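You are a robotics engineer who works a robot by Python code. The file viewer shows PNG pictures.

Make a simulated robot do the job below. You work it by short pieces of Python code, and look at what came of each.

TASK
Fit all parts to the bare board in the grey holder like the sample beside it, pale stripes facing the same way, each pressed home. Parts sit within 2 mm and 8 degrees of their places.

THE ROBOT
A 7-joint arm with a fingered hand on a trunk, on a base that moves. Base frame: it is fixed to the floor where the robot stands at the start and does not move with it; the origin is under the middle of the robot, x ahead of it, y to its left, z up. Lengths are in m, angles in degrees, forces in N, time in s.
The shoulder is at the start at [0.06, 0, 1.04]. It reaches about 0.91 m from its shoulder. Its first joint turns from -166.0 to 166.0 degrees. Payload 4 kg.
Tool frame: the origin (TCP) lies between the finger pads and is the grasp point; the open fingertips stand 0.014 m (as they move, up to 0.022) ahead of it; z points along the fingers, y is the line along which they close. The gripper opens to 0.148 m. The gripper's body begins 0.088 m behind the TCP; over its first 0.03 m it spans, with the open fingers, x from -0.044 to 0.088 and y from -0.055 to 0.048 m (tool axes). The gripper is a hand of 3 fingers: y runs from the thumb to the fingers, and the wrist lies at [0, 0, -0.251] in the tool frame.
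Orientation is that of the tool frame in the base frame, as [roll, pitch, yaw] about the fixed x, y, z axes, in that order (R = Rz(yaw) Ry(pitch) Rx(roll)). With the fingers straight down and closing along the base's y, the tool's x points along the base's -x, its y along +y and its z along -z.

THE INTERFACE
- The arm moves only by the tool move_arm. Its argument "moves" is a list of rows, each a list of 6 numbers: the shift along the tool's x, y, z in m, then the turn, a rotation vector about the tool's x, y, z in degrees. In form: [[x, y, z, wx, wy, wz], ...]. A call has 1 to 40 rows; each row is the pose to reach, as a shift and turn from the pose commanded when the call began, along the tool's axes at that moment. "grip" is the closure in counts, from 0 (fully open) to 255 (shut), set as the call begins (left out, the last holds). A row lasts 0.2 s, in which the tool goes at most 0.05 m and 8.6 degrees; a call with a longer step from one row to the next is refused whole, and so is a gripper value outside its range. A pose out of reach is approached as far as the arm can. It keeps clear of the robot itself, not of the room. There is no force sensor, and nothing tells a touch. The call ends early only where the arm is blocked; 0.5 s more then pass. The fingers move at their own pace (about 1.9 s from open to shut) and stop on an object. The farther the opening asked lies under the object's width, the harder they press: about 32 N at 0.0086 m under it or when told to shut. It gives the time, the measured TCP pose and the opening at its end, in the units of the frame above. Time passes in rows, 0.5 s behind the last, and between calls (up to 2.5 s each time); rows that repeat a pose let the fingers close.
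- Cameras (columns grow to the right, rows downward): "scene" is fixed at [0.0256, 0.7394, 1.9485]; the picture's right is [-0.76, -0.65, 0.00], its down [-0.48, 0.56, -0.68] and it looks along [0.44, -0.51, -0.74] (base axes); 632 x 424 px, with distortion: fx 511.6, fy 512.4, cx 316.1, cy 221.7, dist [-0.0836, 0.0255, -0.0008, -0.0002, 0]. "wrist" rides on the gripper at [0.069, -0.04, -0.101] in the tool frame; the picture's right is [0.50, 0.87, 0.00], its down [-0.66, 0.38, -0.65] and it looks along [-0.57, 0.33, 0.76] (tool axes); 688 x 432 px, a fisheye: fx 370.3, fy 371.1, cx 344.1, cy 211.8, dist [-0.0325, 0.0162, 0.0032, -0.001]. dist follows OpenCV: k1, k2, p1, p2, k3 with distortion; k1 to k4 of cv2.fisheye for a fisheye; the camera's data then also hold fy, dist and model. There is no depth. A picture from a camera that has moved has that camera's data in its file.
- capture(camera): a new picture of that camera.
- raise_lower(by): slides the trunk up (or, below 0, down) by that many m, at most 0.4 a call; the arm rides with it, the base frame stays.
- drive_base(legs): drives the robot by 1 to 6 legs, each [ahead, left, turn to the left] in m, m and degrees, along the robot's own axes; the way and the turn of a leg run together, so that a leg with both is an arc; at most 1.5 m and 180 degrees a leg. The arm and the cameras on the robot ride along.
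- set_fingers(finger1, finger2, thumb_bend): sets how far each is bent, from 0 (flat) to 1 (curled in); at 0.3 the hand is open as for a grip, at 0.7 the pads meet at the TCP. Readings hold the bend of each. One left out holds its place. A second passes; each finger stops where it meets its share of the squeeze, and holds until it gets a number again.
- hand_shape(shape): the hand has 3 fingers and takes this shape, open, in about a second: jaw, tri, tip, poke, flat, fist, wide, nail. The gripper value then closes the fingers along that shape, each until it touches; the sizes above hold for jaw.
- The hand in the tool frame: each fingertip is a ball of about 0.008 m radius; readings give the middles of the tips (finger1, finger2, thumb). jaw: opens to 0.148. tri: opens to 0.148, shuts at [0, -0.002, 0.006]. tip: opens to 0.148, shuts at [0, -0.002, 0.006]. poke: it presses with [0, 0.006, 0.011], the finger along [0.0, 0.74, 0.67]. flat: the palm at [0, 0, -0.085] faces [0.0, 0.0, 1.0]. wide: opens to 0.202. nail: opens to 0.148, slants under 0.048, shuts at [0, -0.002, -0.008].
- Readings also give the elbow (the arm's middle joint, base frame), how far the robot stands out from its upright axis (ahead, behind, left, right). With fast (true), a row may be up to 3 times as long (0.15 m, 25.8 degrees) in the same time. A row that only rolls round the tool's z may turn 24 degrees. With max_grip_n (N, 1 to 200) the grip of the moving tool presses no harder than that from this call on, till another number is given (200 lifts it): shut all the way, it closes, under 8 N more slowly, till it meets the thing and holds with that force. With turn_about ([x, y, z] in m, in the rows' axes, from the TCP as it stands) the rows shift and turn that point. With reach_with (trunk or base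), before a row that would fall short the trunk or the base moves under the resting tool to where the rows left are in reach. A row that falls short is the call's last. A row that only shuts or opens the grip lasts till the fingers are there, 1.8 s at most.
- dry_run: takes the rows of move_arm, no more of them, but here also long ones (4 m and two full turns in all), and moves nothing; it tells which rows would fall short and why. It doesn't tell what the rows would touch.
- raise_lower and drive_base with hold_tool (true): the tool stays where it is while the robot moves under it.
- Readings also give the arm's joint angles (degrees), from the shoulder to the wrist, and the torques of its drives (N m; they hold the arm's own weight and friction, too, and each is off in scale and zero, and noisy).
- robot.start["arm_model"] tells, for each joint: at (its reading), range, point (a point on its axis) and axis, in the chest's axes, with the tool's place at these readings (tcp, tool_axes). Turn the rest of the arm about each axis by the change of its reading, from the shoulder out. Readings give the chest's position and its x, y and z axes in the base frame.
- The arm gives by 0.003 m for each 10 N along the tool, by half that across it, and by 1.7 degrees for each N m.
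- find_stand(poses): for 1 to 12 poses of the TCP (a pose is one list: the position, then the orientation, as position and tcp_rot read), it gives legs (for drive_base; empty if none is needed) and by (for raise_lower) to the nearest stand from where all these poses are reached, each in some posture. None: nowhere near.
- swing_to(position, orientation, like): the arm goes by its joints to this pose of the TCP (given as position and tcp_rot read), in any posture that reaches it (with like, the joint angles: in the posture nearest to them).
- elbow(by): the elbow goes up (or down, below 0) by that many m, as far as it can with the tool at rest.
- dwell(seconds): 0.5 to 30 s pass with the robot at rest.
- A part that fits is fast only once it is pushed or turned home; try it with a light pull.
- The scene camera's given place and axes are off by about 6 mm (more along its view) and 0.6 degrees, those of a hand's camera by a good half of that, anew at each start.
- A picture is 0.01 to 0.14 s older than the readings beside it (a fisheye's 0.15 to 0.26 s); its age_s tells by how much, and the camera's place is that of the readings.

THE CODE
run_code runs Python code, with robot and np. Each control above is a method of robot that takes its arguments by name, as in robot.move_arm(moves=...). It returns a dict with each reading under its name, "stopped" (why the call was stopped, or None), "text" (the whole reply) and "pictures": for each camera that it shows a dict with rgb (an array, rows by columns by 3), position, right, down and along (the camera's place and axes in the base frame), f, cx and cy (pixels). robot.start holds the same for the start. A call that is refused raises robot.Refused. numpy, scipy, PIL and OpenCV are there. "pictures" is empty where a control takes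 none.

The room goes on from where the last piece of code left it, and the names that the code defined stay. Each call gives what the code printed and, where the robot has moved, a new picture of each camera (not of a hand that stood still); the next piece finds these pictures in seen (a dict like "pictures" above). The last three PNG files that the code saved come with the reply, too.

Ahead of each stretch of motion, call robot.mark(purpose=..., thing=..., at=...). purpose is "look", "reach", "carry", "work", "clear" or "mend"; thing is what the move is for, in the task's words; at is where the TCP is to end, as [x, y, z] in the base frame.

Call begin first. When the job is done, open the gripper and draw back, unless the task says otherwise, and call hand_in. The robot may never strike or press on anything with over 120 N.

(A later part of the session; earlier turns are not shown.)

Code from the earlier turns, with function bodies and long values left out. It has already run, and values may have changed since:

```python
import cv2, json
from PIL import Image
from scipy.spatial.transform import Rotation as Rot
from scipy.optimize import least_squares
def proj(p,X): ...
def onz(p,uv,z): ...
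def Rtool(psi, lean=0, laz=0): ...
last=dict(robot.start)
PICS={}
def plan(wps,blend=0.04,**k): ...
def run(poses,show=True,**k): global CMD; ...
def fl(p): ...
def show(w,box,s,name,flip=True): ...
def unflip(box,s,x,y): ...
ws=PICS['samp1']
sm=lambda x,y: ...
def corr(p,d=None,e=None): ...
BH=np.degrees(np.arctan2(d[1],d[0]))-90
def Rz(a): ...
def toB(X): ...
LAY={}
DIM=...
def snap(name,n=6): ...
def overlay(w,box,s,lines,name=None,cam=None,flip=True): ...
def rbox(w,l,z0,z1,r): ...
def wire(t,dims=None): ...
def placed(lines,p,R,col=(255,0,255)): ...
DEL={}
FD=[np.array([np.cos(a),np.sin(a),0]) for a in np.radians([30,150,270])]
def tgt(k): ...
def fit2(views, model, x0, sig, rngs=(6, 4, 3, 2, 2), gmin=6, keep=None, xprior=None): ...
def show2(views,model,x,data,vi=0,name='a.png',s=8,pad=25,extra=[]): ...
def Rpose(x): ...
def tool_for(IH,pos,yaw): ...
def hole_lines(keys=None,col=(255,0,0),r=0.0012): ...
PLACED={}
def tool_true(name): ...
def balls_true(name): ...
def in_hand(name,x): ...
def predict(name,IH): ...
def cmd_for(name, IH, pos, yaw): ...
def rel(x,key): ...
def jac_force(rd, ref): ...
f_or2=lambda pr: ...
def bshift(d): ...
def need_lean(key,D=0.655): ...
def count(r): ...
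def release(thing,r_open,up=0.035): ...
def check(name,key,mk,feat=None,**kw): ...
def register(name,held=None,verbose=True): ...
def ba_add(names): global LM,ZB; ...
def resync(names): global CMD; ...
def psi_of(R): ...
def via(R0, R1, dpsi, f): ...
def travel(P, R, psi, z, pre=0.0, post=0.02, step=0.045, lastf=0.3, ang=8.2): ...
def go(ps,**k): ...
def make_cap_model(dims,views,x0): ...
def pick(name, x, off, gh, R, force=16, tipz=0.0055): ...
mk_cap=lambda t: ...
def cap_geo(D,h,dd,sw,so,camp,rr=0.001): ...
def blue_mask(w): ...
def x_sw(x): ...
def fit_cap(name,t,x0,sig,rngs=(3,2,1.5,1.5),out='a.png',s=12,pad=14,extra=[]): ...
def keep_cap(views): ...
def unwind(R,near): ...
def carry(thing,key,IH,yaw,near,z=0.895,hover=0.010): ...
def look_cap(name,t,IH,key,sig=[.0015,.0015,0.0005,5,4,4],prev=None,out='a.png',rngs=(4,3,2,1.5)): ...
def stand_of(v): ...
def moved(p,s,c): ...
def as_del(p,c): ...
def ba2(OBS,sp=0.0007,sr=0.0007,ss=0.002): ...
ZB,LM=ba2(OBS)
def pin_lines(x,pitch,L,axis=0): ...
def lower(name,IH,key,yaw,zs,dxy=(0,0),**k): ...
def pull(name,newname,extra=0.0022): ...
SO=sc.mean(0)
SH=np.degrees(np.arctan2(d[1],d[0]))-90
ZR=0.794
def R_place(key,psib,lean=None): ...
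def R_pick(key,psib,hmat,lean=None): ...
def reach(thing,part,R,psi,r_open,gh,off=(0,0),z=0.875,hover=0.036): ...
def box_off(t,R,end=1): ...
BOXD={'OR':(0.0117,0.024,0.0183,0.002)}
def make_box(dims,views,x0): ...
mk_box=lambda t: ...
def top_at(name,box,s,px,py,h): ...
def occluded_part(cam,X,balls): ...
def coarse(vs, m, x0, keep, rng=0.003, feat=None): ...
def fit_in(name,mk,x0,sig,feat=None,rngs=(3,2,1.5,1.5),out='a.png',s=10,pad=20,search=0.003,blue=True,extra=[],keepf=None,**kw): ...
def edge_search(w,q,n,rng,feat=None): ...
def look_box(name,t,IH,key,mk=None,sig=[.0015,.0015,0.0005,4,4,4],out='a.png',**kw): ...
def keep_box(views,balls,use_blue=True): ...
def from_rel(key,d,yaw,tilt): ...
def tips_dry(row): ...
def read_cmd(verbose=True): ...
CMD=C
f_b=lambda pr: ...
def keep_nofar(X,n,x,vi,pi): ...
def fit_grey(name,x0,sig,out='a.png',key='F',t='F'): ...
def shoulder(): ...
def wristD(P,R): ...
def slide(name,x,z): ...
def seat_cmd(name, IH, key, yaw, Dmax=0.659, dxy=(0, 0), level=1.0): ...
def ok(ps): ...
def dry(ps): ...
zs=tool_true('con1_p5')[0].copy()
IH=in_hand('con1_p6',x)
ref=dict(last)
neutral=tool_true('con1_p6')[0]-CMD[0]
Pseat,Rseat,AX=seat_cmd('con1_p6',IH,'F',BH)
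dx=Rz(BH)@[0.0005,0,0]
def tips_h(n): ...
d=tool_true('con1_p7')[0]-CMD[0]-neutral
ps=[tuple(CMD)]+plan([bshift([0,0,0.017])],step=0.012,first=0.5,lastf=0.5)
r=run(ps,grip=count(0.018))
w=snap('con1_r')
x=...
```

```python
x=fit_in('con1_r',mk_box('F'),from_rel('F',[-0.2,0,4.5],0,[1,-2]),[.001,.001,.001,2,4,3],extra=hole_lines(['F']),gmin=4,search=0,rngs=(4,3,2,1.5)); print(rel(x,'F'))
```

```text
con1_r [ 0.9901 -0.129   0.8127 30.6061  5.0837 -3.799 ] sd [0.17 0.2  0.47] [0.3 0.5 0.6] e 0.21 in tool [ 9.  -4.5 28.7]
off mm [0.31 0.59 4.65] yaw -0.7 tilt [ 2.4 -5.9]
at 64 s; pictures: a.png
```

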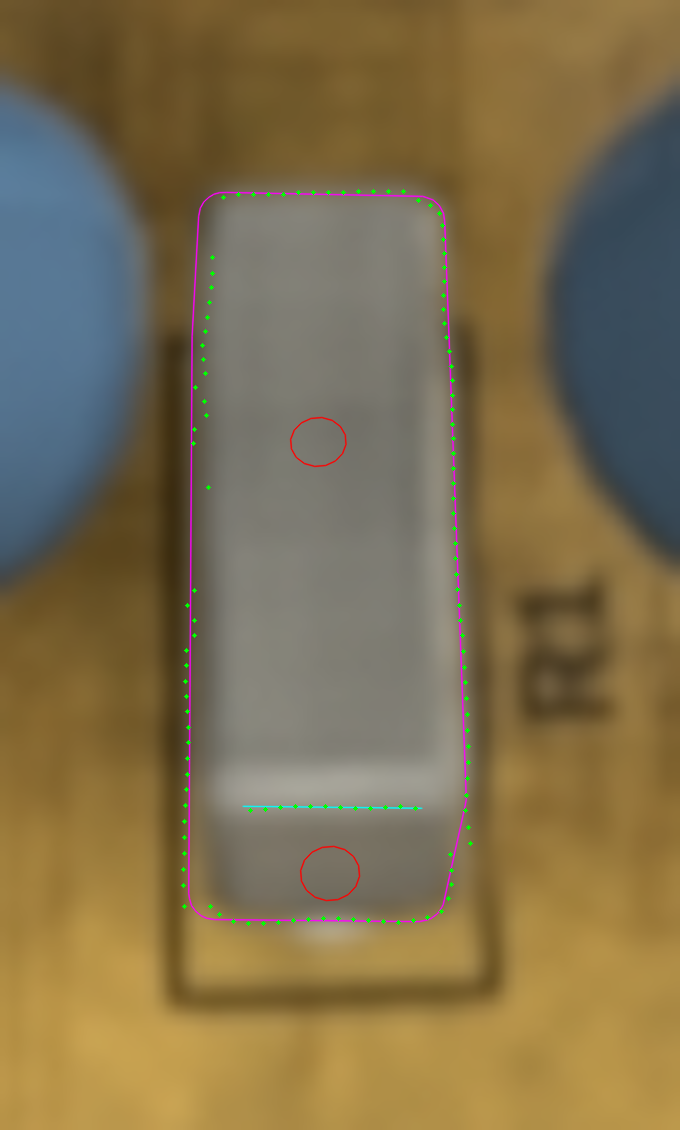

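```python
def top_press(key,name,psi,lean,h,force_mm=7.0,az=None,dxy=(0,0),z0=0.0045):
    p,Rt=tool_true(name); off=CMD[0]-p; az=need_lean(key)[1] if az is None else az; R=Rtool(psi,lean,az)
    T=tgt(key)+Rz(BH)@[dxy[0],dxy[1],0]; tip=lambda z:T+[0,0,z]-R[:,2]*0.006+off
    zs=h+0.008-0.002   # tip centres when the part is down
    ps=plan([(tip(zs+z0+0.008),R)],step=0.006,ang=2.5,first=0.8,lastf=0.8)
    ps+=[(tip(zs+z*1e-3),R) for z in(z0*1e3+4,z0*1e3+1,2,-1,-force_mm*0.6,-force_mm*0.9,-force_mm,-force_mm-0.1,-force_mm-0.2)]
    return ps,off
ps,off=top_press('F','con1_r',BH-120,4.5,0.011,dxy=(0.0003,0.0003)); ok(ps); print(np.array([toB(p)[0] for p,_ in ps])*1e3)
robot.mark(purpose='work',thing='grey resistor block',at=fl(tgt('F')+[0,0,0.023]))
r=run(ps,grip=252)
w=snap('con1_t'); register('con1_t',('F',from_rel('F',[0,0,2],0,[0,0]))); tips_h('con1_t'); print('defl',((tool_true('con1_t')[0]-CMD[0]+off)*1e3).round(2),jac_force(r,ref),r['fingertips'])
overlay(w,(280,120,400,230),8,placed(wire('F'),tgt('F'),Rz(BH))+hole_lines(['F']),'a.png',corr(w,None,DEL['con1_t']));
```

```text
[[60.1478 90.056  34.0611]
 [60.8963 94.4814 35.1718]
 [61.4951 98.0217 36.0604]
 [61.4951 98.0217 32.0604]
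 [61.4951 98.0217 29.0604]
 [61.4951 98.0217 25.5604]
 [61.4951 98.0217 22.5604]
 [61.4951 98.0217 19.3604]
 [61.4951 98.0217 17.2604]
 [61.4951 98.0217 16.5604]
 [61.4951 98.0217 16.4604]
 [61.4951 98.0217 16.3604]]
t 67.2 pos [0.9894, -0.1302, 0.837] rot [175.5, -2.1, 91.5] gap 0.0002 stopped None 
  q [-13.7, 73.3, -42.2, 34.3, 41.8, 75.9, 12.2] base [0.3292, -0.4364, 22.5] chest [0.3276, -0.4398, 1.0382]
con1_t cam in cmd frame [ 0.0692 -0.0395 -0.1126]
con1_t holes 6 med px 0.15 max 0.17 del [-0.31 -0.47  0.47 -0.16  0.27  0.2 ]
con1_t TCP over board 27.6 tip centres [22.2 22.6 22.8]
defl [-0.23  0.48 11.79] [ -0.0797  -1.4335 -23.5906] [[0.0059, 0.0046, 0.006], [-0.0048, 0.0045, 0.0052], [0.0, -0.0043, 0.0045]]
at 67 s; pictures: scene, wrist, a.png
```

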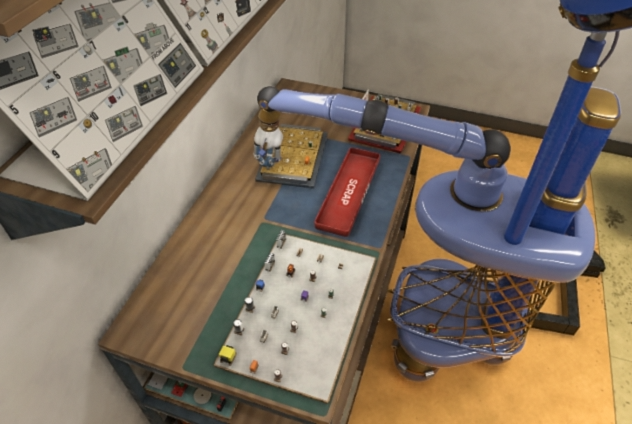

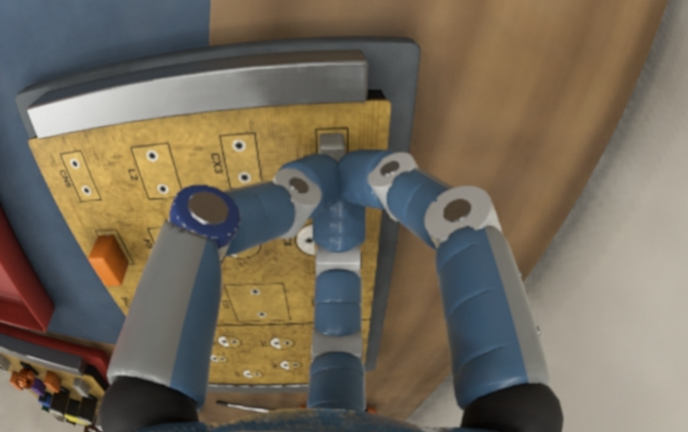

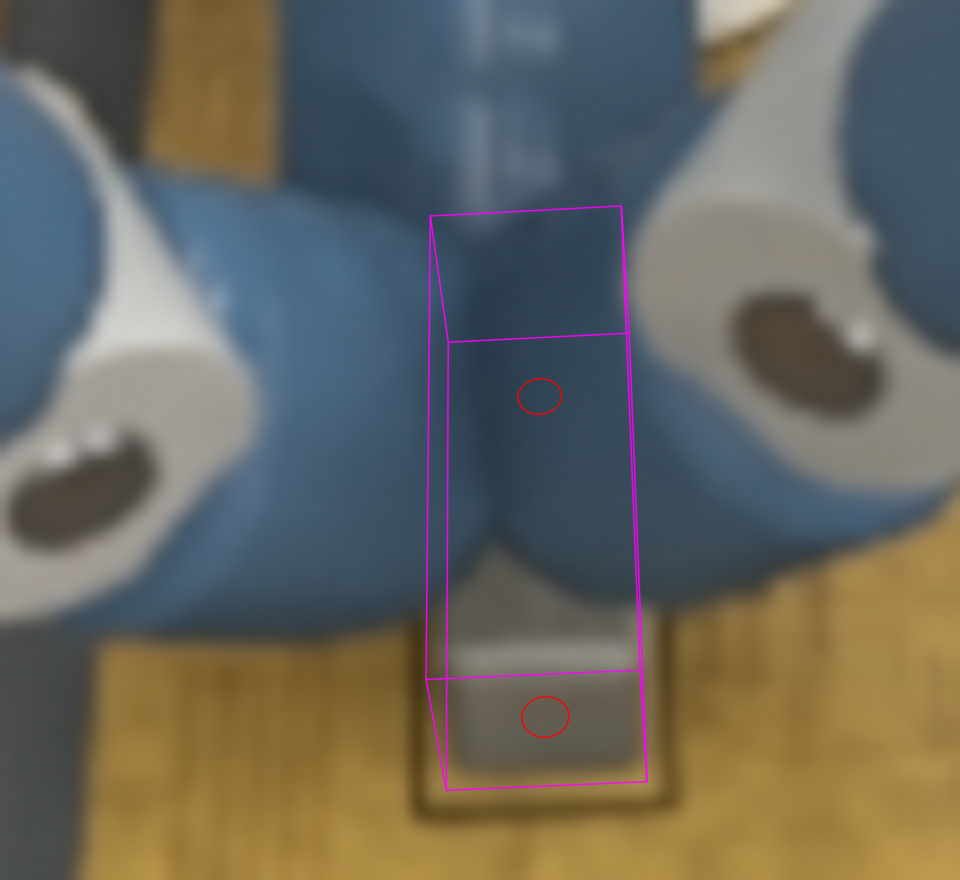

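```python
d=tool_true('con1_t')[0]-CMD[0]+off
ps=[bshift([0,0,d[2]*0.6]),bshift([0,0,d[2]+0.002]),bshift([0,0,d[2]+0.003])]; ok(ps); run(ps,show=False)
R=CMD[1].copy(); e=(R@FD[1])*[1,1,0]; e/=np.linalg.norm(e)
Pg=tgt('F')+e*0.0075+[0,0,0.0115]-R[:,2]*0.005+off
ps=[tuple(CMD)]+[(Pg+[0,0,z*1e-3],R) for z in(11,5,1.5,0)]; ok(ps); run(ps,grip=count(0.020))
w=snap('con1_r2'); register('con1_r2'); tips_h('con1_r2')
x=fit_in('con1_r2',mk_box('F'),from_rel('F',[0,0,0.3],0,[0,0]),[.001,.001,.001,2,3,3],extra=hole_lines(['F']),gmin=4,search=0,rngs=(3,2,1.5)); print(rel(x,'F'))
neutral=tool_true('con1_r2')[0]-CMD[0]; print(neutral)
```

```text
t 70.2 pos [0.9942, -0.1359, 0.8257] rot [175.9, -2.1, 91.3] gap 0.0251 stopped None 
  q [-12.8, 73.9, -41.5, 34.2, 41.5, 75.4, 11.7] base [0.3292, -0.4364, 22.5] chest [0.3273, -0.4378, 1.0385]
con1_r2 cam in cmd frame [ 0.068  -0.0392 -0.101 ]
con1_r2 holes 8 med px 0.09 max 0.46 del [-0.25 -0.48 -0.87  0.73  0.14 -0.85]
con1_r2 TCP over board 17.5 tip centres [13.2 11.4 10.9]
con1_r2 [ 0.9898 -0.1288  0.8101 33.2446  2.1565 -4.8275] sd [0.21 0.27 0.41] [0.3 0.6 0.8] e 0.29 in tool [ 6.8 -4.6 15.4]
off mm [0.15 0.91 2.08] yaw 2.0 tilt [-0.7 -5.2]
[0.0005 0.0006 0.0004]
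at 70 s; pictures: scene, wrist, a.png
```

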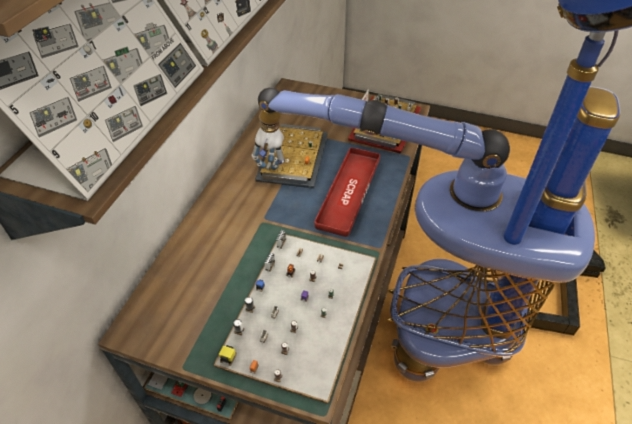

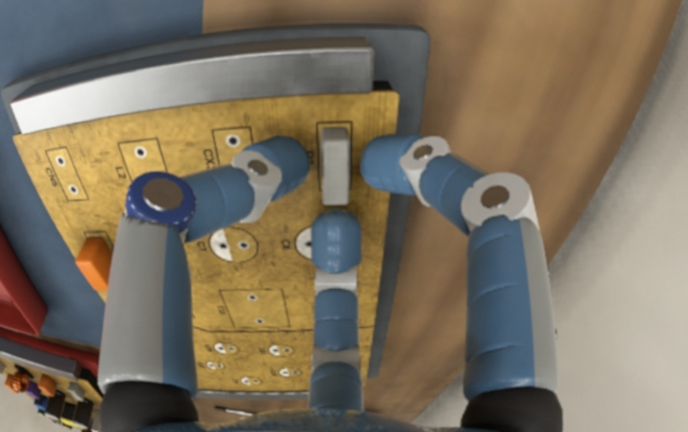

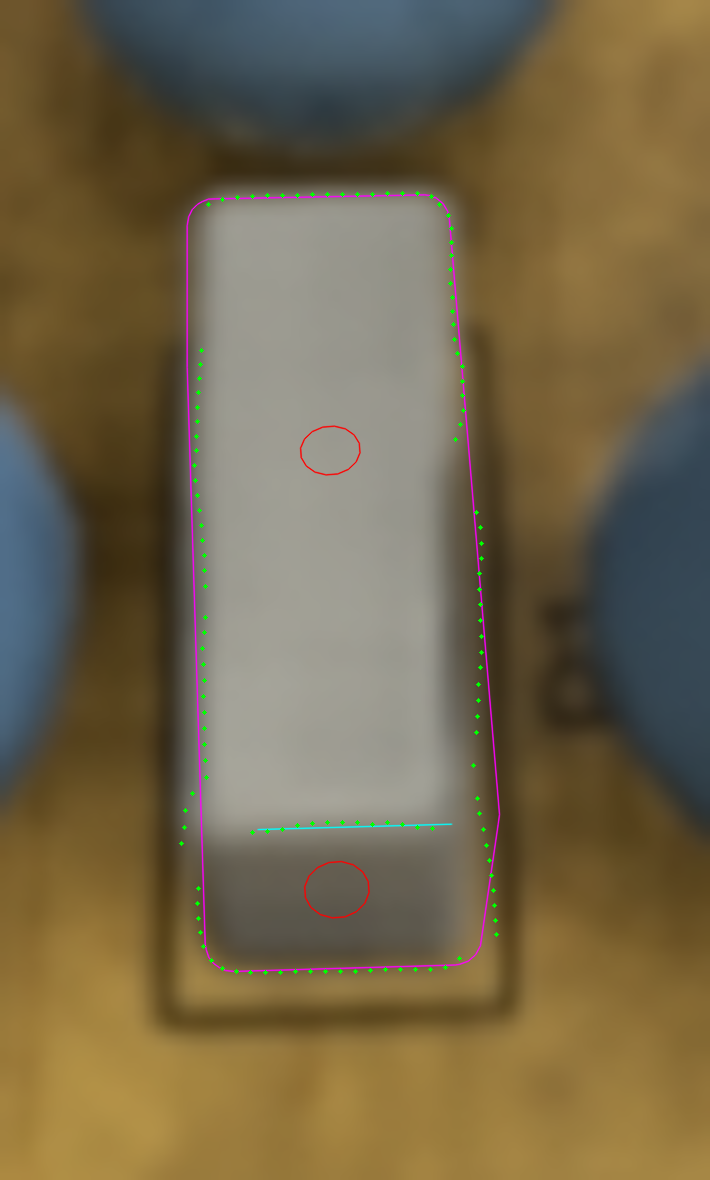

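```python
run([tuple(CMD)],grip=255,max_grip_n=14,show=False); w=snap('con1_c2'); register('con1_c2',('F',x)); tips_h('con1_c2'); zs=tool_true('con1_c2')[0].copy(); ref=dict(last)
r=run([bshift([0,0,0.0015]),bshift([0,0,0.003]),bshift([0,0,0.003])]); w=snap('con1_c3'); register('con1_c3',('F',x)); tips_h('con1_c3')
print('rose',((tool_true('con1_c3')[0]-zs)*1e3).round(2),'defl',((tool_true('con1_c3')[0]-CMD[0]-neutral)*1e3).round(2),jac_force(r,ref))
Image.fromarray(np.hstack([overlay(PICS[n],(310,105,370,215),8,[],None) for n in('con1_r2','con1_c2','con1_c3')])).save('b.png')
```

```text
con1_c2 cam in cmd frame [ 0.0678 -0.0395 -0.1007]
con1_c2 holes 6 med px 0.10 max 0.29 del [-0.26 -0.37  0.07  0.55  0.22 -0.72]
con1_c2 TCP over board 16.5 tip centres [12.2 11.4 11. ]
t 72.4 pos [0.9939, -0.1372, 0.8254] rot [176.0, -2.1, 91.4] gap 0.0109 stopped None 
  q [-12.7, 73.9, -41.5, 34.2, 41.4, 75.5, 11.7] base [0.3292, -0.4364, 22.5] chest [0.3277, -0.4376, 1.0384]
con1_c3 cam in cmd frame [ 0.0691 -0.0388 -0.0988]
con1_c3 holes 6 med px 0.13 max 0.43 del [-1.01 -0.35  1.63  0.46  0.54 -0.7 ]
con1_c3 TCP over board 16.5 tip centres [11.8 11.2 11. ]
rose [ 0.5  -0.08  0.  ] defl [ 0.47 -0.9  -3.96] [ 1.1161 -0.5027  5.5654]
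at 72 s; pictures: scene, wrist, b.png
```

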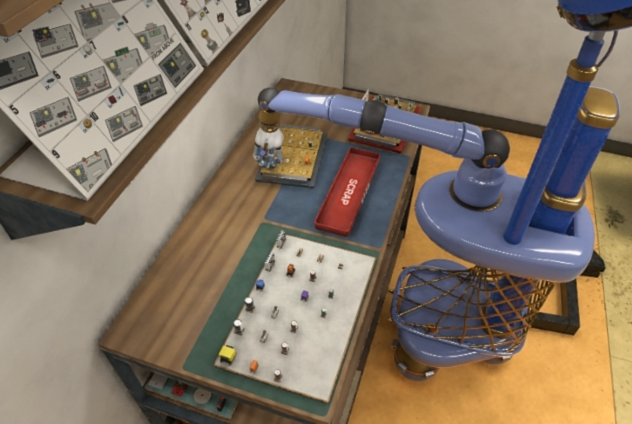

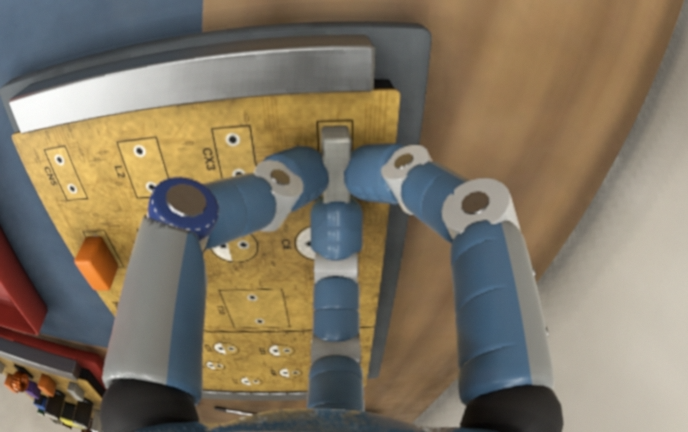

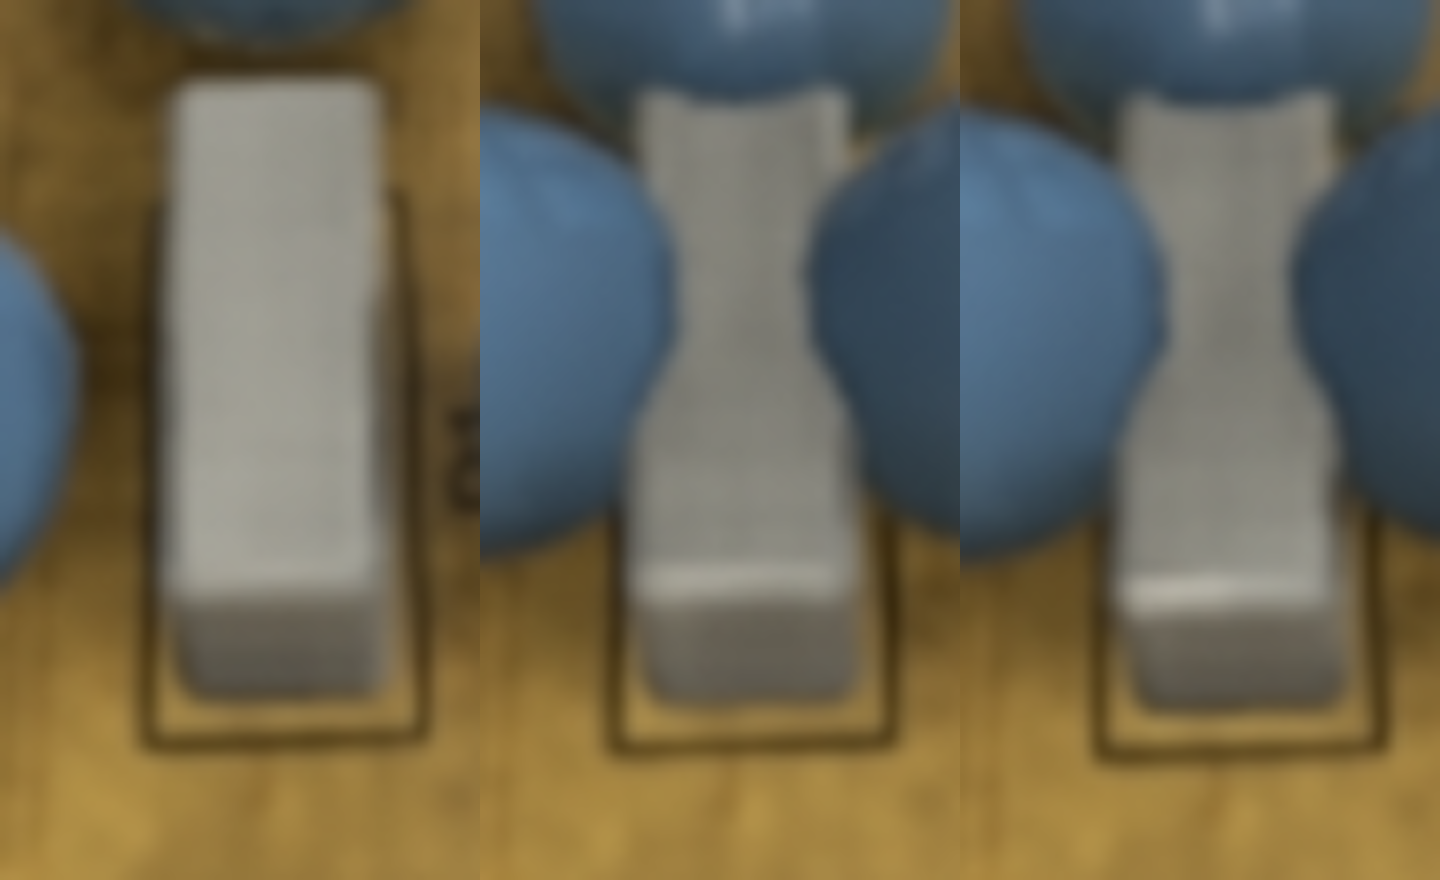

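```python
r=release('grey resistor block',0.022,up=0.035)
BOXD['F']=(0.010,0.028,0.011,0.001); PLACED['F']=('F',np.r_[tgt('F'),BH,0,0])
w=snap('con1_r3'); register('con1_r3')
def multi(key,names,mk,feat=None,out='a.png',keepm=None,sig=[.002,.002,.002,4,3,3],rngs=(2.5,2,1.5)):
    t,x0=PLACED[key]; vs=[(PICS[n],corr(PICS[n],None,DEL[n]),balls_true(n),feat) for n in names]; m=mk(vs,x0)
    x,sd,data,e=fit2(vs,m,x0,sig,rngs=rngs,keep=keepm(vs) if keepm else None); print(key,rel(x,key),'sd',(sd[:3]*1e3).round(2),sd[3:].round(1),'e %.2f'%e)
    if out:
        ims=[show2(vs,m,x,data,vi=i,name=None,s=6,pad=12) for i in range(len(vs))]; H=max(i.shape[0] for i in ims)
        Image.fromarray(np.hstack([np.pad(i,((0,H-i.shape[0]),(0,4),(0,0))) for i in ims])).save(out)
    return x
multi('OR_near',['or1_r','G1_r','G1_p','con1_r3','con1_p'],mk_box('OR'),feat=f_or2);
```

```text
t 74.5 pos [0.9932, -0.1365, 0.8626] rot [175.9, -2.1, 91.4] gap 0.0277 stopped None 
  q [-11.9, 71.7, -41.5, 31.5, 40.4, 79.6, 12.8] base [0.3292, -0.4364, 22.5] chest [0.3274, -0.4377, 1.0384]
con1_r3 cam in cmd frame [ 0.0676 -0.0386 -0.1   ]
con1_r3 holes 18 med px 0.21 max 0.38 del [-0.71 -0.74  0.02  1.15  0.84 -0.05]
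OR_near off mm [0.21 0.31 0.57] yaw 0.6 tilt [ 1.1 -0.8] sd [0.06 0.08 0.04] [0.2 0.3 0.2] e 0.26
at 75 s; pictures: scene, wrist
```

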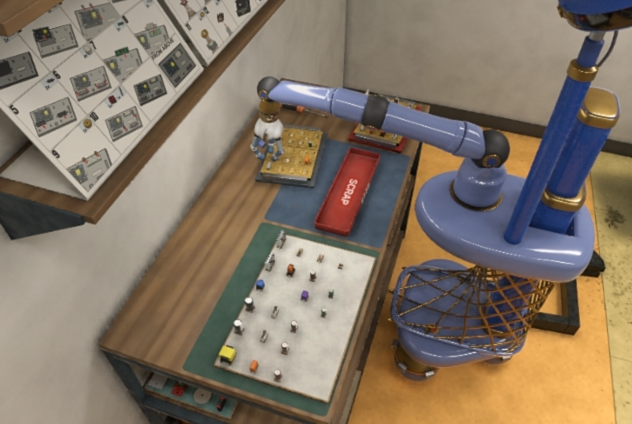

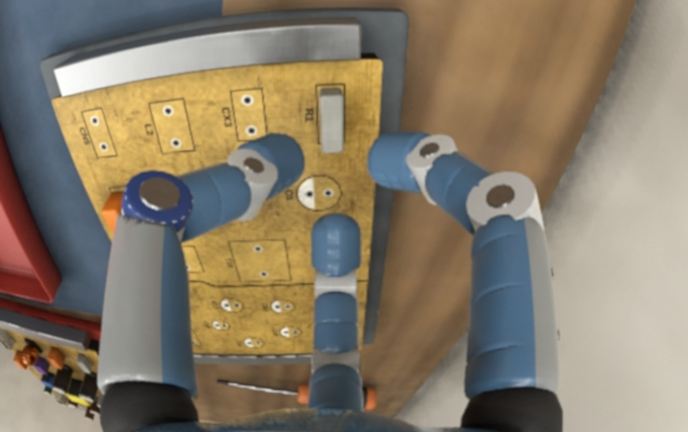

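```python
CMD=read_cmd(); 
R=R_pick('HS_a',-120,22.3,8); off=box_off('HS',R); print(off)
w=reach('heat sink','hs1',R,-97.7,0.024,0.024,off,z=0.872,hover=0.030)
show(w,(260,60,420,240),7,'a.png')
```

```text
cmd [ 0.9935 -0.137   0.8632] res 0.0005 vs CMD mm [ 0.49 -0.45  0.13] [0.01 0.   0.01]
[ 0.0034 -0.0085]
t 76.9 pos [0.7494, 0.0632, 0.8547] rot [172.3, -2.1, 82.5] gap 0.0314 stopped None 
  q [-58.2, 59.3, -49.9, 70.5, 41.2, 62.1, 39.6] base [0.3292, -0.4364, 22.5] chest [0.3274, -0.4377, 1.0389]
hs1_h cam in cmd frame [ 0.0681 -0.0391 -0.1009]
at 77 s; pictures: scene, wrist, a.png
```

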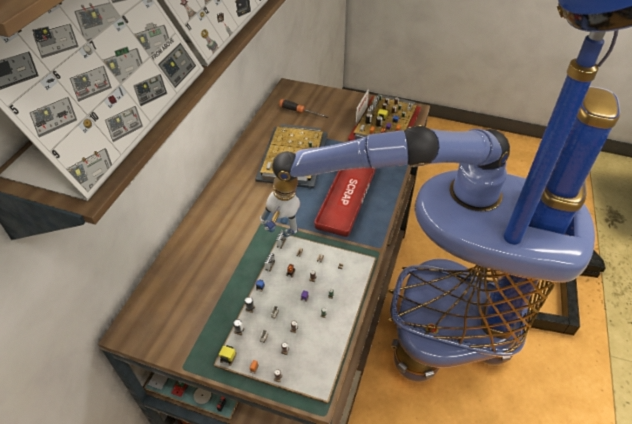

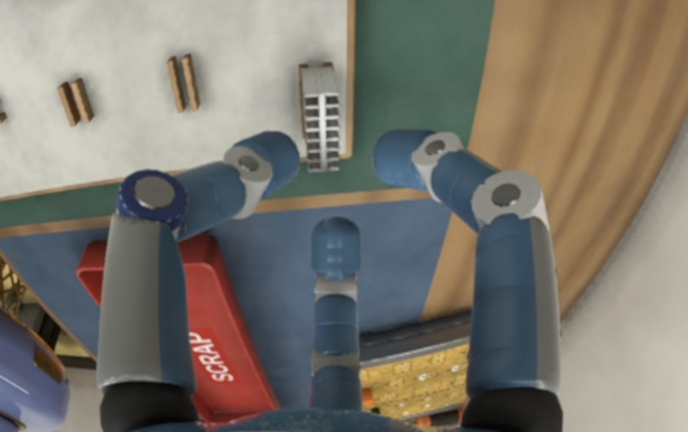

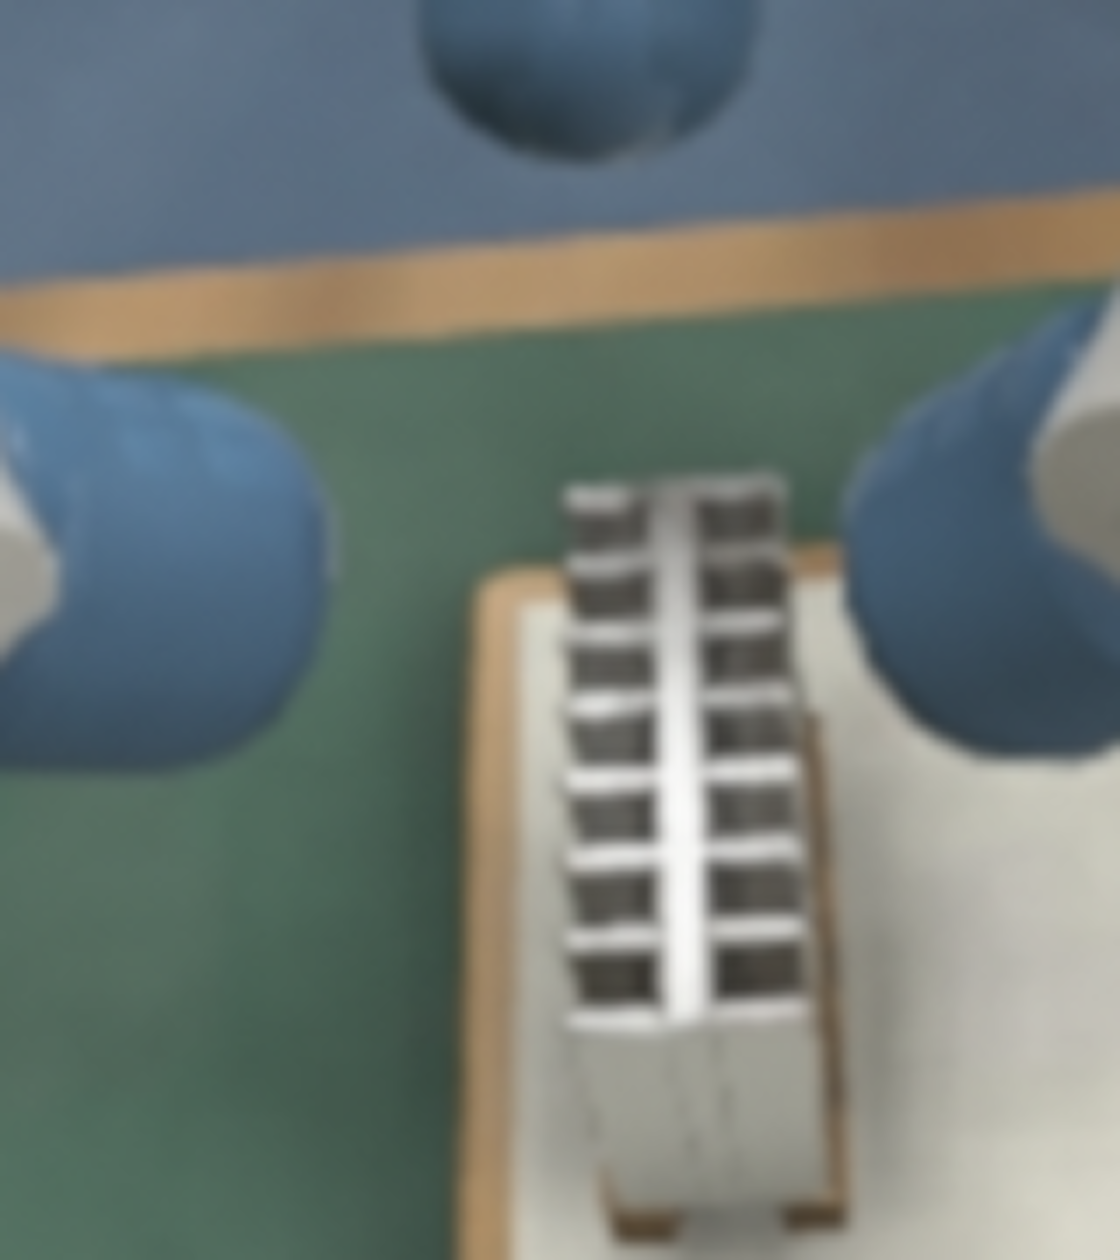

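```python
HSD=(0.014,0.036,0.030,0.0028,0.0013)
def make_hs(views,x0):
    def m(x,vi):
        w_,l,h,sp,ft=(x[6:11] if len(x)>6 else HSD); R=Rpose(x); ys=np.linspace(-l/2+ft/2,l/2-ft/2,8); L=[]
        for a,b in zip(ys[:-1],ys[1:]):
            for s in(-1,1): L.append(np.array([[s*sp/2,a+0.0014,h],[s*sp/2,b-0.0014,h]]))
        for y in ys:
            for s in(-1,1):
                for e in(-1,1): L.append(np.array([[s*(sp/2+0.001),y+e*ft/2,h],[s*(w_/2-0.001),y+e*ft/2,h]]))
        return [rbox(w_,l,0,h,0)@R.T+x[:3]],[q@R.T+x[:3] for q in L]
    return m
def keep_hs(X,n,x,vi,pi):
    if pi>0: return np.ones(len(X),bool)
    Xl=(X-x[:3])@Rpose(x); return (abs(Xl[:,1])>0.017)&(Xl[:,2]<0.027)
c=corr(w); bx=(260,60,420,240); A=onz(c,[unflip(bx,7,675,488),unflip(bx,7,686,1022)],ZR+0.030); print(np.linalg.norm(A[0]-A[1])); d=A[1]-A[0]; yaw=np.degrees(np.arctan2(d[1],d[0]))-90; print(yaw)
x=fit_in('hs1_h',make_hs,[*A.mean(0)[:2],ZR,yaw,0,0,*HSD],[.001,.001,0,2,0,0,.001,.001,.001,.0005,.0005],rngs=(1.5,1.2,1.2),search=0,keepf=keep_hs,gmin=4,s=9,pad=10)
```

```text
0.0360347016609897
21.824251493960816
hs1_h [ 0.7435  0.072   0.794  22.1318  0.      0.      0.0138  0.037   0.0293  0.0023  0.0014] sd [0.07 0.1  0.  ] [0.2 0.  0. ] e 0.16 in tool [  5.3 -14.4  58.7]
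at 77 s; pictures: a.png
```

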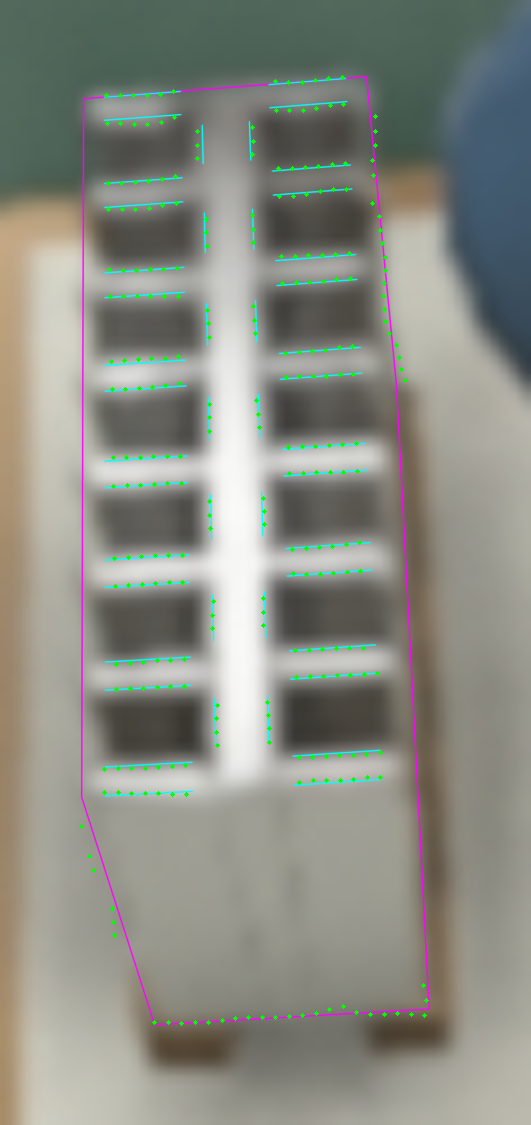

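```python
xh=x.copy()
# register the sample picture on its printed outline-free features: corners and the dividing line via the bare board's picture
cb=corr(PICS['bare1'],None,DEL['bare1']); BC=toB([LM[k] for k in('b_nl','b_fl','b_fr','b_nr')]); print(BC*1e3)
pxs=np.array([sm(293,910)+[1,0],sm(415,346),sm(1265,364),sm(1390,918)])
def res(z):
    c=corr(ws,None,z[:6]*[1e-3,1e-3,1e-3,1e-3,1e-3,1e-3]); X=BC@Rz(z[8]).T+[z[6],z[7],ZB]; return np.r_[z[:6],((proj(c,X)-pxs)/0.4).ravel()]
s=least_squares(res,[0]*6+[SO[0],SO[1],SH],x_scale=[1]*6+[.001,.001,.1]); print(s.x,s.fun[6:]); DEL['samp1']=s.x[:6]*1e-3; SO=np.r_[s.x[6:8],ZB]; SH=s.x[8]
cs=corr(ws,None,DEL['samp1'])
def samp_x(k): return np.r_[SO+Rz(SH)@np.r_[LAY[k],0],SH,0,0]
for k in('HS_a','HS_b'):
    X=samp_x(k); R_=Rz(SH)
    best=[]
    for h in np.arange(0.027,0.033,0.0002):
        ys=np.linspace(-.015,.015,40); q=proj(cs,np.c_[0*ys,ys,0*ys+h]@R_.T+X[:3]).astype(np.float32); best.append((cv2.remap(ws['rgb'].astype(np.float32),q[None,:,0],q[None,:,1],cv2.INTER_CUBIC).mean(),h))
    h=max(best)[1]; ys=np.arange(-.022,.022,.0001); prof=0
    for xx in(-.0055,-.0045):
        q=proj(cs,np.c_[0*ys+xx,ys,0*ys+h]@R_.T+X[:3]).astype(np.float32); prof=prof+cv2.remap(ws['rgb'].astype(np.float32),q[None,:,0],q[None,:,1],cv2.INTER_CUBIC)[0].mean(1)
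    from scipy.signal import find_peaks
    pk=find_peaks(prof,distance=35,prominence=8)[0]; print(k,h,(ys[pk]*1e3).round(1),np.polyfit(np.arange(len(pk)),ys[pk]*1e3,1))
```

```text
[[ -84.9054  125.5958   -0.0445]
 [  85.688   124.7033    0.0526]
 [  84.7081 -125.6821    0.0451]
 [ -85.4907 -124.617    -0.0525]]
[ 0.0012 -0.7673  0.8932  0.5204  0.1844  0.157   0.8518 -0.6134 18.9123] [ 0.694  -0.4633 -1.5195  0.4207  1.5041 -0.964  -0.5152  0.4935]
HS_a 0.029799999999999983 [-17.6 -12.6  -7.4  -1.9   2.7   8.4  13.   18.7] [  5.1679 -17.675 ]
HS_b 0.029399999999999985 [-17.9 -12.3  -7.5  -2.2   3.    8.3  13.5  18.8] [  5.2202 -17.8083]
at 77 s; pictures: none, as the robot has not moved
```

```python
HSD=(0.0139,0.0374,0.0297,0.0023,0.0014); DIM['HS']=('b',0.014,0.0372,0.030)
hs_kw=dict(rngs=(1.5,1.2,1.2),keepf=keep_hs,gmin=4,s=8,pad=14)
xm=fit_in('hs1_h',make_hs,xh[:6],[.001,.001,.002,2,0,0],search=0,out=None,**hs_kw)
R=R_pick('HS_a',-120,xm[3],8)
w=pick('hs1_h',xm,box_off('HS',R),0.0245,R,force=7)
xg=fit_in('hs1_g',make_hs,xm,[.002,.002,0.002,2,0,0],out='b.png',search=0.002,**hs_kw)
IH=in_hand('hs1_g',xg); x=fit_in('hs1_c',make_hs,predict('hs1_c',IH),[.002,.002,0.002,4,4,4],search=0.002,**hs_kw)
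```

```text
hs1_h [ 0.7439  0.0713  0.7922 22.152   0.      0.    ] sd [0.07 0.11 0.21] [0.1 0.  0. ] e 0.15 in tool [  4.6 -14.2  60.5]
correction mm [ -2.1  -1.5 -31.5]
hs1_g cam in cmd frame [ 0.0687 -0.041  -0.0997]
t 79.2 pos [0.7452, 0.0634, 0.8218] rot [172.3, -2.2, 82.6] gap 0.0152 stopped None 
  q [-58.0, 61.2, -48.0, 72.2, 42.3, 58.3, 38.9] base [0.3292, -0.4364, 22.5] chest [0.3273, -0.4377, 1.0389]
hs1_c cam in cmd frame [ 0.0688 -0.0411 -0.0999]
[[0.0123, 0.0084, 0.0062], [-0.0139, 0.0086, 0.0047], [0.0001, -0.015, 0.0062]]
hs1_g [ 0.7425  0.072   0.7927 22.3147  0.      0.    ] sd [0.05 0.08 0.12] [0.1 0.  0. ] e 0.19 in tool [ 6.9 -7.7 27.5]
hs1_c [ 0.7433  0.0722  0.7946 21.8728  0.1461 -2.2934] sd [0.09 0.1  0.13] [0.1 0.1 0.2] e 0.18 in tool [ 7.1 -6.5 26. ]
at 79 s; pictures: scene, wrist, b.png, a.png
```

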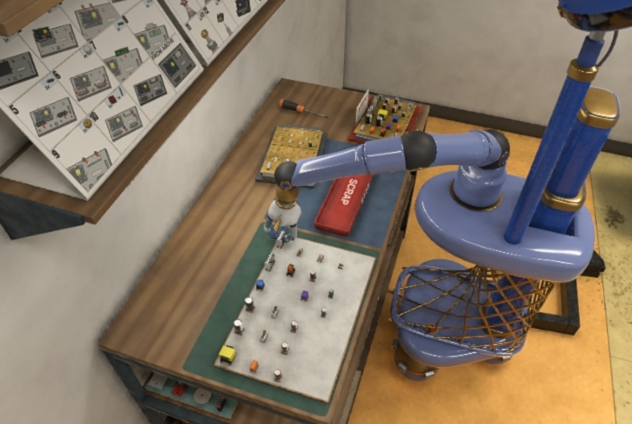

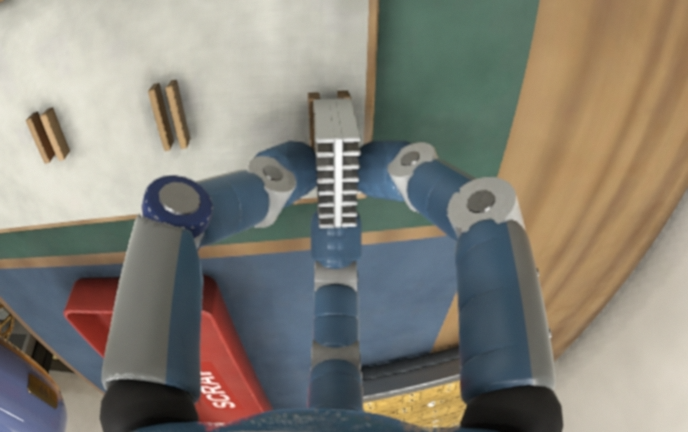

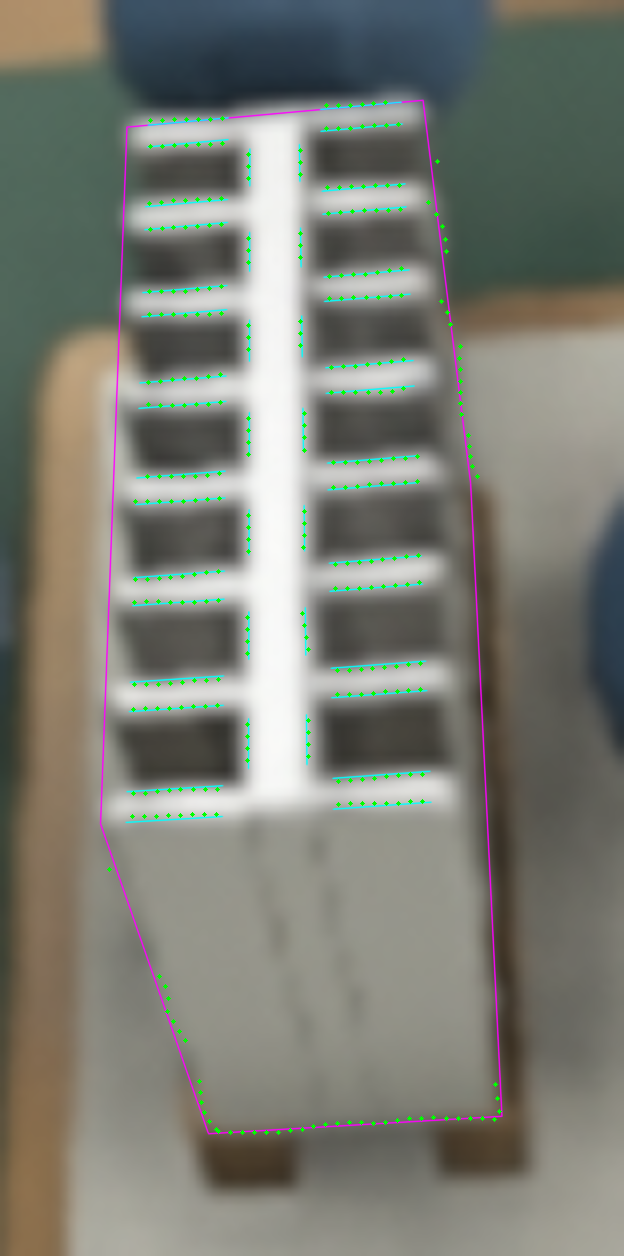

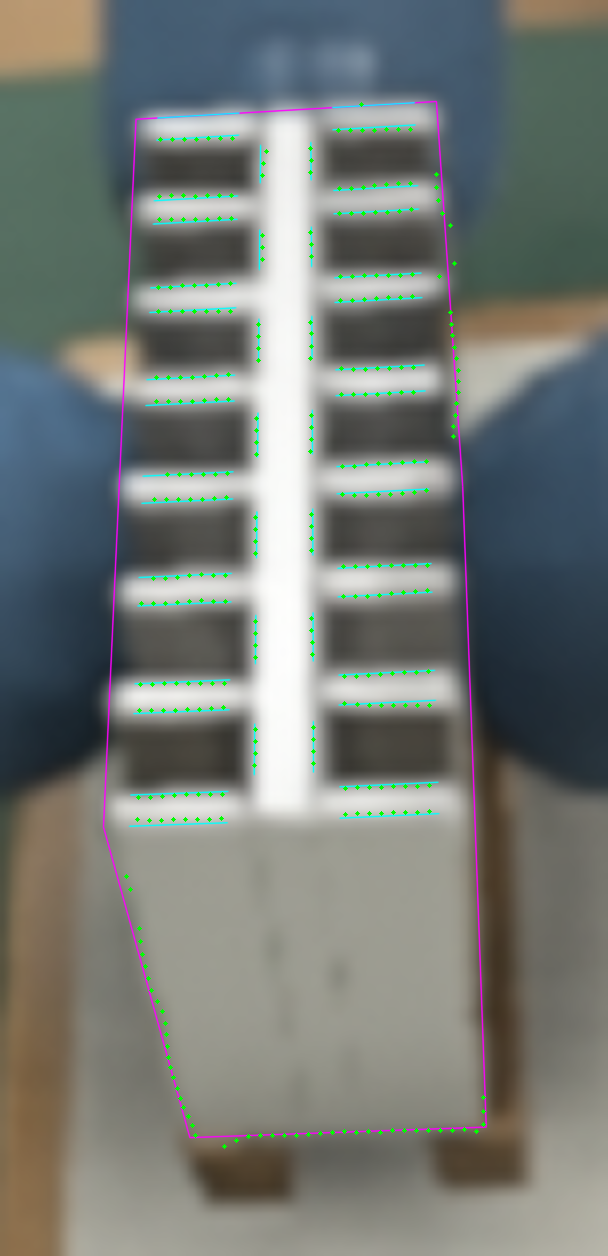

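```python
def tilt_for_reach(P,R,T,Dmax,dz=(0.012,-0.006),sh=None):
    sh=shoulder() if sh is None else sh; d=(P-sh)*[1,1,0]; d/=np.linalg.norm(d); ax=np.array([d[1],-d[0],0])
    for a in np.arange(0,25,0.1):
        D=Rot.from_rotvec(ax*np.radians(a)).as_matrix(); P2=T+D@(P-T); R2=D@R
        if max(np.linalg.norm(P2+[0,0,z]-0.251*R2[:,2]-sh) for z in dz)<=Dmax: break
    return P2,R2,D[:,2],a
def carry(thing,key,IH,yaw,near,z=0.895,hover=0.0105,Dmax=0.657):
    T=tgt(key); P,R=tool_for(IH,T,yaw); P,R,ax,a=tilt_for_reach(P,R,T,Dmax,dz=(z-P[2],0)); psi=unwind(R,near); print('tilt',a,'lean %.1f'%np.degrees(np.arccos(-R[2,2])))
    ps=travel(P+ax*hover,R,psi,z,pre=0.02,post=0.03,lastf=0.22); ok(ps)
    robot.mark(purpose='carry',thing=thing,at=fl(P)); return go(ps)
IH=in_hand('hs1_c',x)
r=carry('heat sink','HS_a',IH,BH,-90,z=0.878)
x=look_box('hs1_p','HS',IH,'HS_a',mk=make_hs,sig=[.002,.002,.002,4,4,4],search=0.002,**{**hs_kw,'rngs':(2,1.5,1.2,1.2)})
```

```text
tilt 2.9000000000000004 lean 8.6
t 82.2 pos [1.0432, -0.2209, 0.845] rot [171.8, -2.6, 91.8] gap 0.0158 stopped None 
  q [-4.7, 72.5, -41.9, 34.4, 42.3, 72.8, 2.8] base [0.3292, -0.4364, 22.5] chest [0.3279, -0.4383, 1.0405]
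hs1_p cam in cmd frame [ 0.0693 -0.0395 -0.1011]
hs1_p holes 12 med px 0.16 max 0.59 del [-0.37  0.91 -1.36  0.71  0.18 -0.52]
pred off mm [-0.38  0.75 12.54] yaw -0.3 tilt [-0.7 -2.8]  tool-cmd mm [-0.23  0.55  2.05]
hs1_p [ 1.0404 -0.2126  0.8205 31.7715  1.2631 -5.9859] sd [0.14 0.13 0.14] [0.2 0.2 0.2] e 0.23 in tool [ 7.7 -5.9 26.2]
fit  off mm [ 0.45  0.95 12.45] yaw 0.5 tilt [-2.  -5.8]
tips [14.2 16.3 15. ] [0.0051, 0.0047, 0.0062] tq [-0.4, -22.26, -2.82, -5.38, 0.06, -0.2, -0.02]
at 82 s; pictures: scene, wrist, a.png
```

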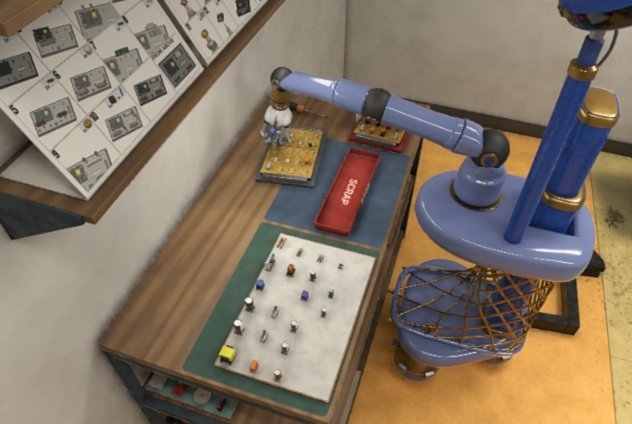

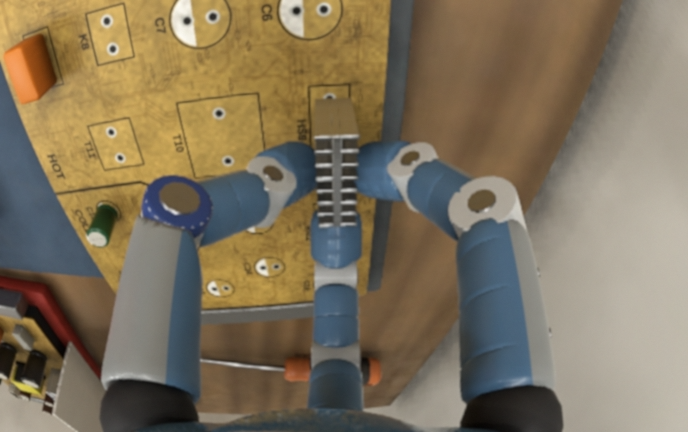

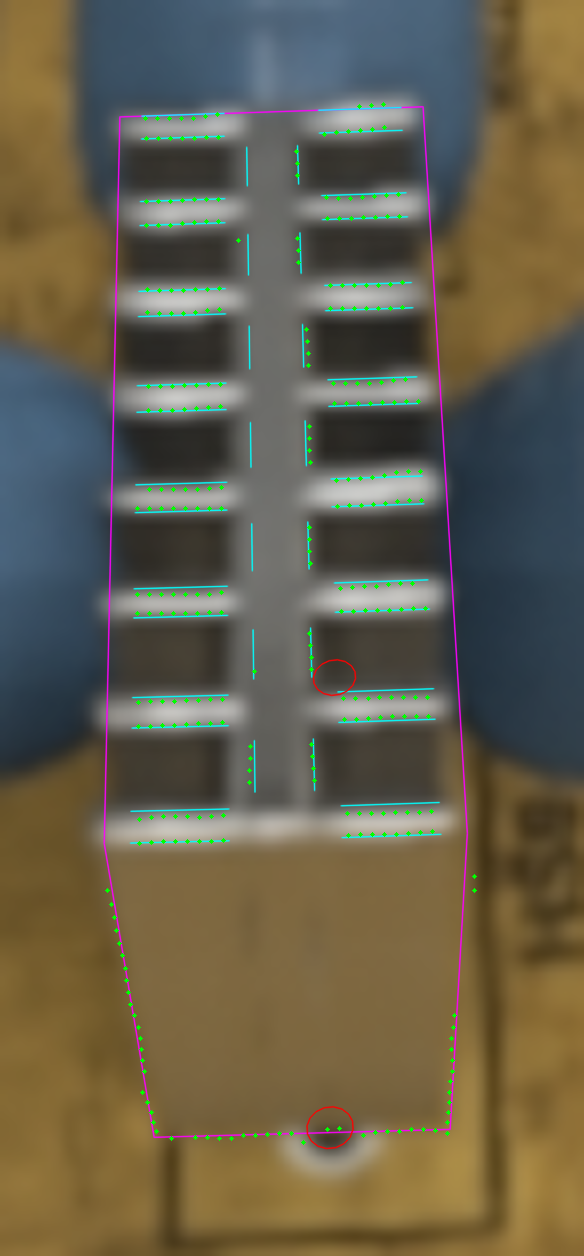

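```python
x=fit_in('hs1_p',make_hs,[*x,*HSD[:3],0.003,HSD[4]],[.002,.002,.002,4,4,4,0,0,0,.001,.0003],search=0,out=None,**{**hs_kw,'rngs':(2,1.5,1.2)})[:6]; print(rel(x,'HS_a'))
def seat_cmd(name,IH,key,yaw,Dmax=0.657,dxy=(0,0)):
    T=tgt(key)+Rz(BH)@[dxy[0],dxy[1],0]; P,R=cmd_for(name,IH,T,yaw); off=PICS[name]['cmd'][0]-tool_true(name)[0]
    P,R,ax,a=tilt_for_reach(P,R,T+off,Dmax); print('part tilt for reach %.1f'%a,'hand lean %.1f'%np.degrees(np.arccos(-R[2,2]))); return P,R,ax
def start_pins(name,x,key,gh,Dmax=0.657,dxy=(0,0),zend=2.5,yaw=None):
    global IH,ref,neutral,Pseat,Rseat,AX,UP
    IH=in_hand(name,x); ref=dict(last); neutral=tool_true(name)[0]-CMD[0]
    Pseat,Rseat,AX=seat_cmd(name,IH,key,BH if yaw is None else yaw,Dmax,dxy); UP=-AX*[1,1,0]*gh
    ps=plan([(Pseat+AX*0.008,Rseat)],step=0.004,ang=2.5,first=0.8,lastf=0.8)+[(Pseat+AX*z*1e-3+UP*f,Rseat) for z,f in((6,0),(4,0),(zend,0.3))]; ok(ps); return run(ps)
def defl(name): print('defl',(((tool_true(name)[0]-CMD[0]-neutral)@Rz(BH))*1e3).round(2),'F',(jac_force(last,ref)@Rz(BH)).round(1)); tips_h(name)
r=start_pins('hs1_p',x,'HS_a',0.022)
HSD=(0.0139,0.0374,0.0297,0.0028,0.0013)
x=look_box('hs1_p2','HS',IH,'HS_a',mk=make_hs,sig=[.002,.002,.002,4,4,4],search=0.001,**{**hs_kw,'rngs':(2,1.5,1.2,1.2)}); defl('hs1_p2')
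```

```text
hs1_p [ 1.0403 -0.2129  0.8201 31.0866  0.775  -5.0419  0.0139  0.0374  0.0297  0.0031  0.0011] sd [0.14 0.12 0.15] [0.2 0.2 0.2] e 0.18 in tool [ 7.4 -6.1 26.5]
off mm [ 0.21  0.78 12.11] yaw -0.2 tilt [-2.  -4.7]
part tilt for reach 4.1 hand lean 7.7
t 83.4 pos [1.0445, -0.2231, 0.8365] rot [172.9, -3.1, 92.1] gap 0.0167 stopped None 
  q [-2.8, 74.9, -41.2, 30.1, 42.5, 74.7, 3.5] base [0.3292, -0.4364, 22.5] chest [0.3277, -0.4384, 1.0405]
hs1_p2 cam in cmd frame [ 0.0678 -0.0393 -0.1009]
hs1_p2 holes 12 med px 0.17 max 0.59 del [-0.31 -0.29 -1.41  0.69  0.35 -0.25]
pred off mm [ 0.01 -0.45  1.42] yaw 0.2 tilt [-1.1 -3.9]  tool-cmd mm [-0.22  0.11  0.98]
hs1_p2 [ 1.0401 -0.214   0.81   31.6179  0.1523 -2.8828] sd [0.13 0.11 0.13] [0.2 0.2 0.2] e 0.19 in tool [ 7.5 -6.7 25.9]
fit  off mm [-0.56 -0.07  1.98] yaw 0.3 tilt [-1.4 -2.5]
tips [13.8 15.3 13.6] [0.0043, 0.0058, 0.005] tq [-0.5, -21.17, -2.05, -4.66, 0.12, -0.12, -0.04]
defl [-0.22 -0.38 -1.07] F [-0.4  0.5 -1.7]
hs1_p2 TCP over board 28.1 tip centres [25.3 22.6 21.4]
at 83 s; pictures: scene, wrist, a.png
```

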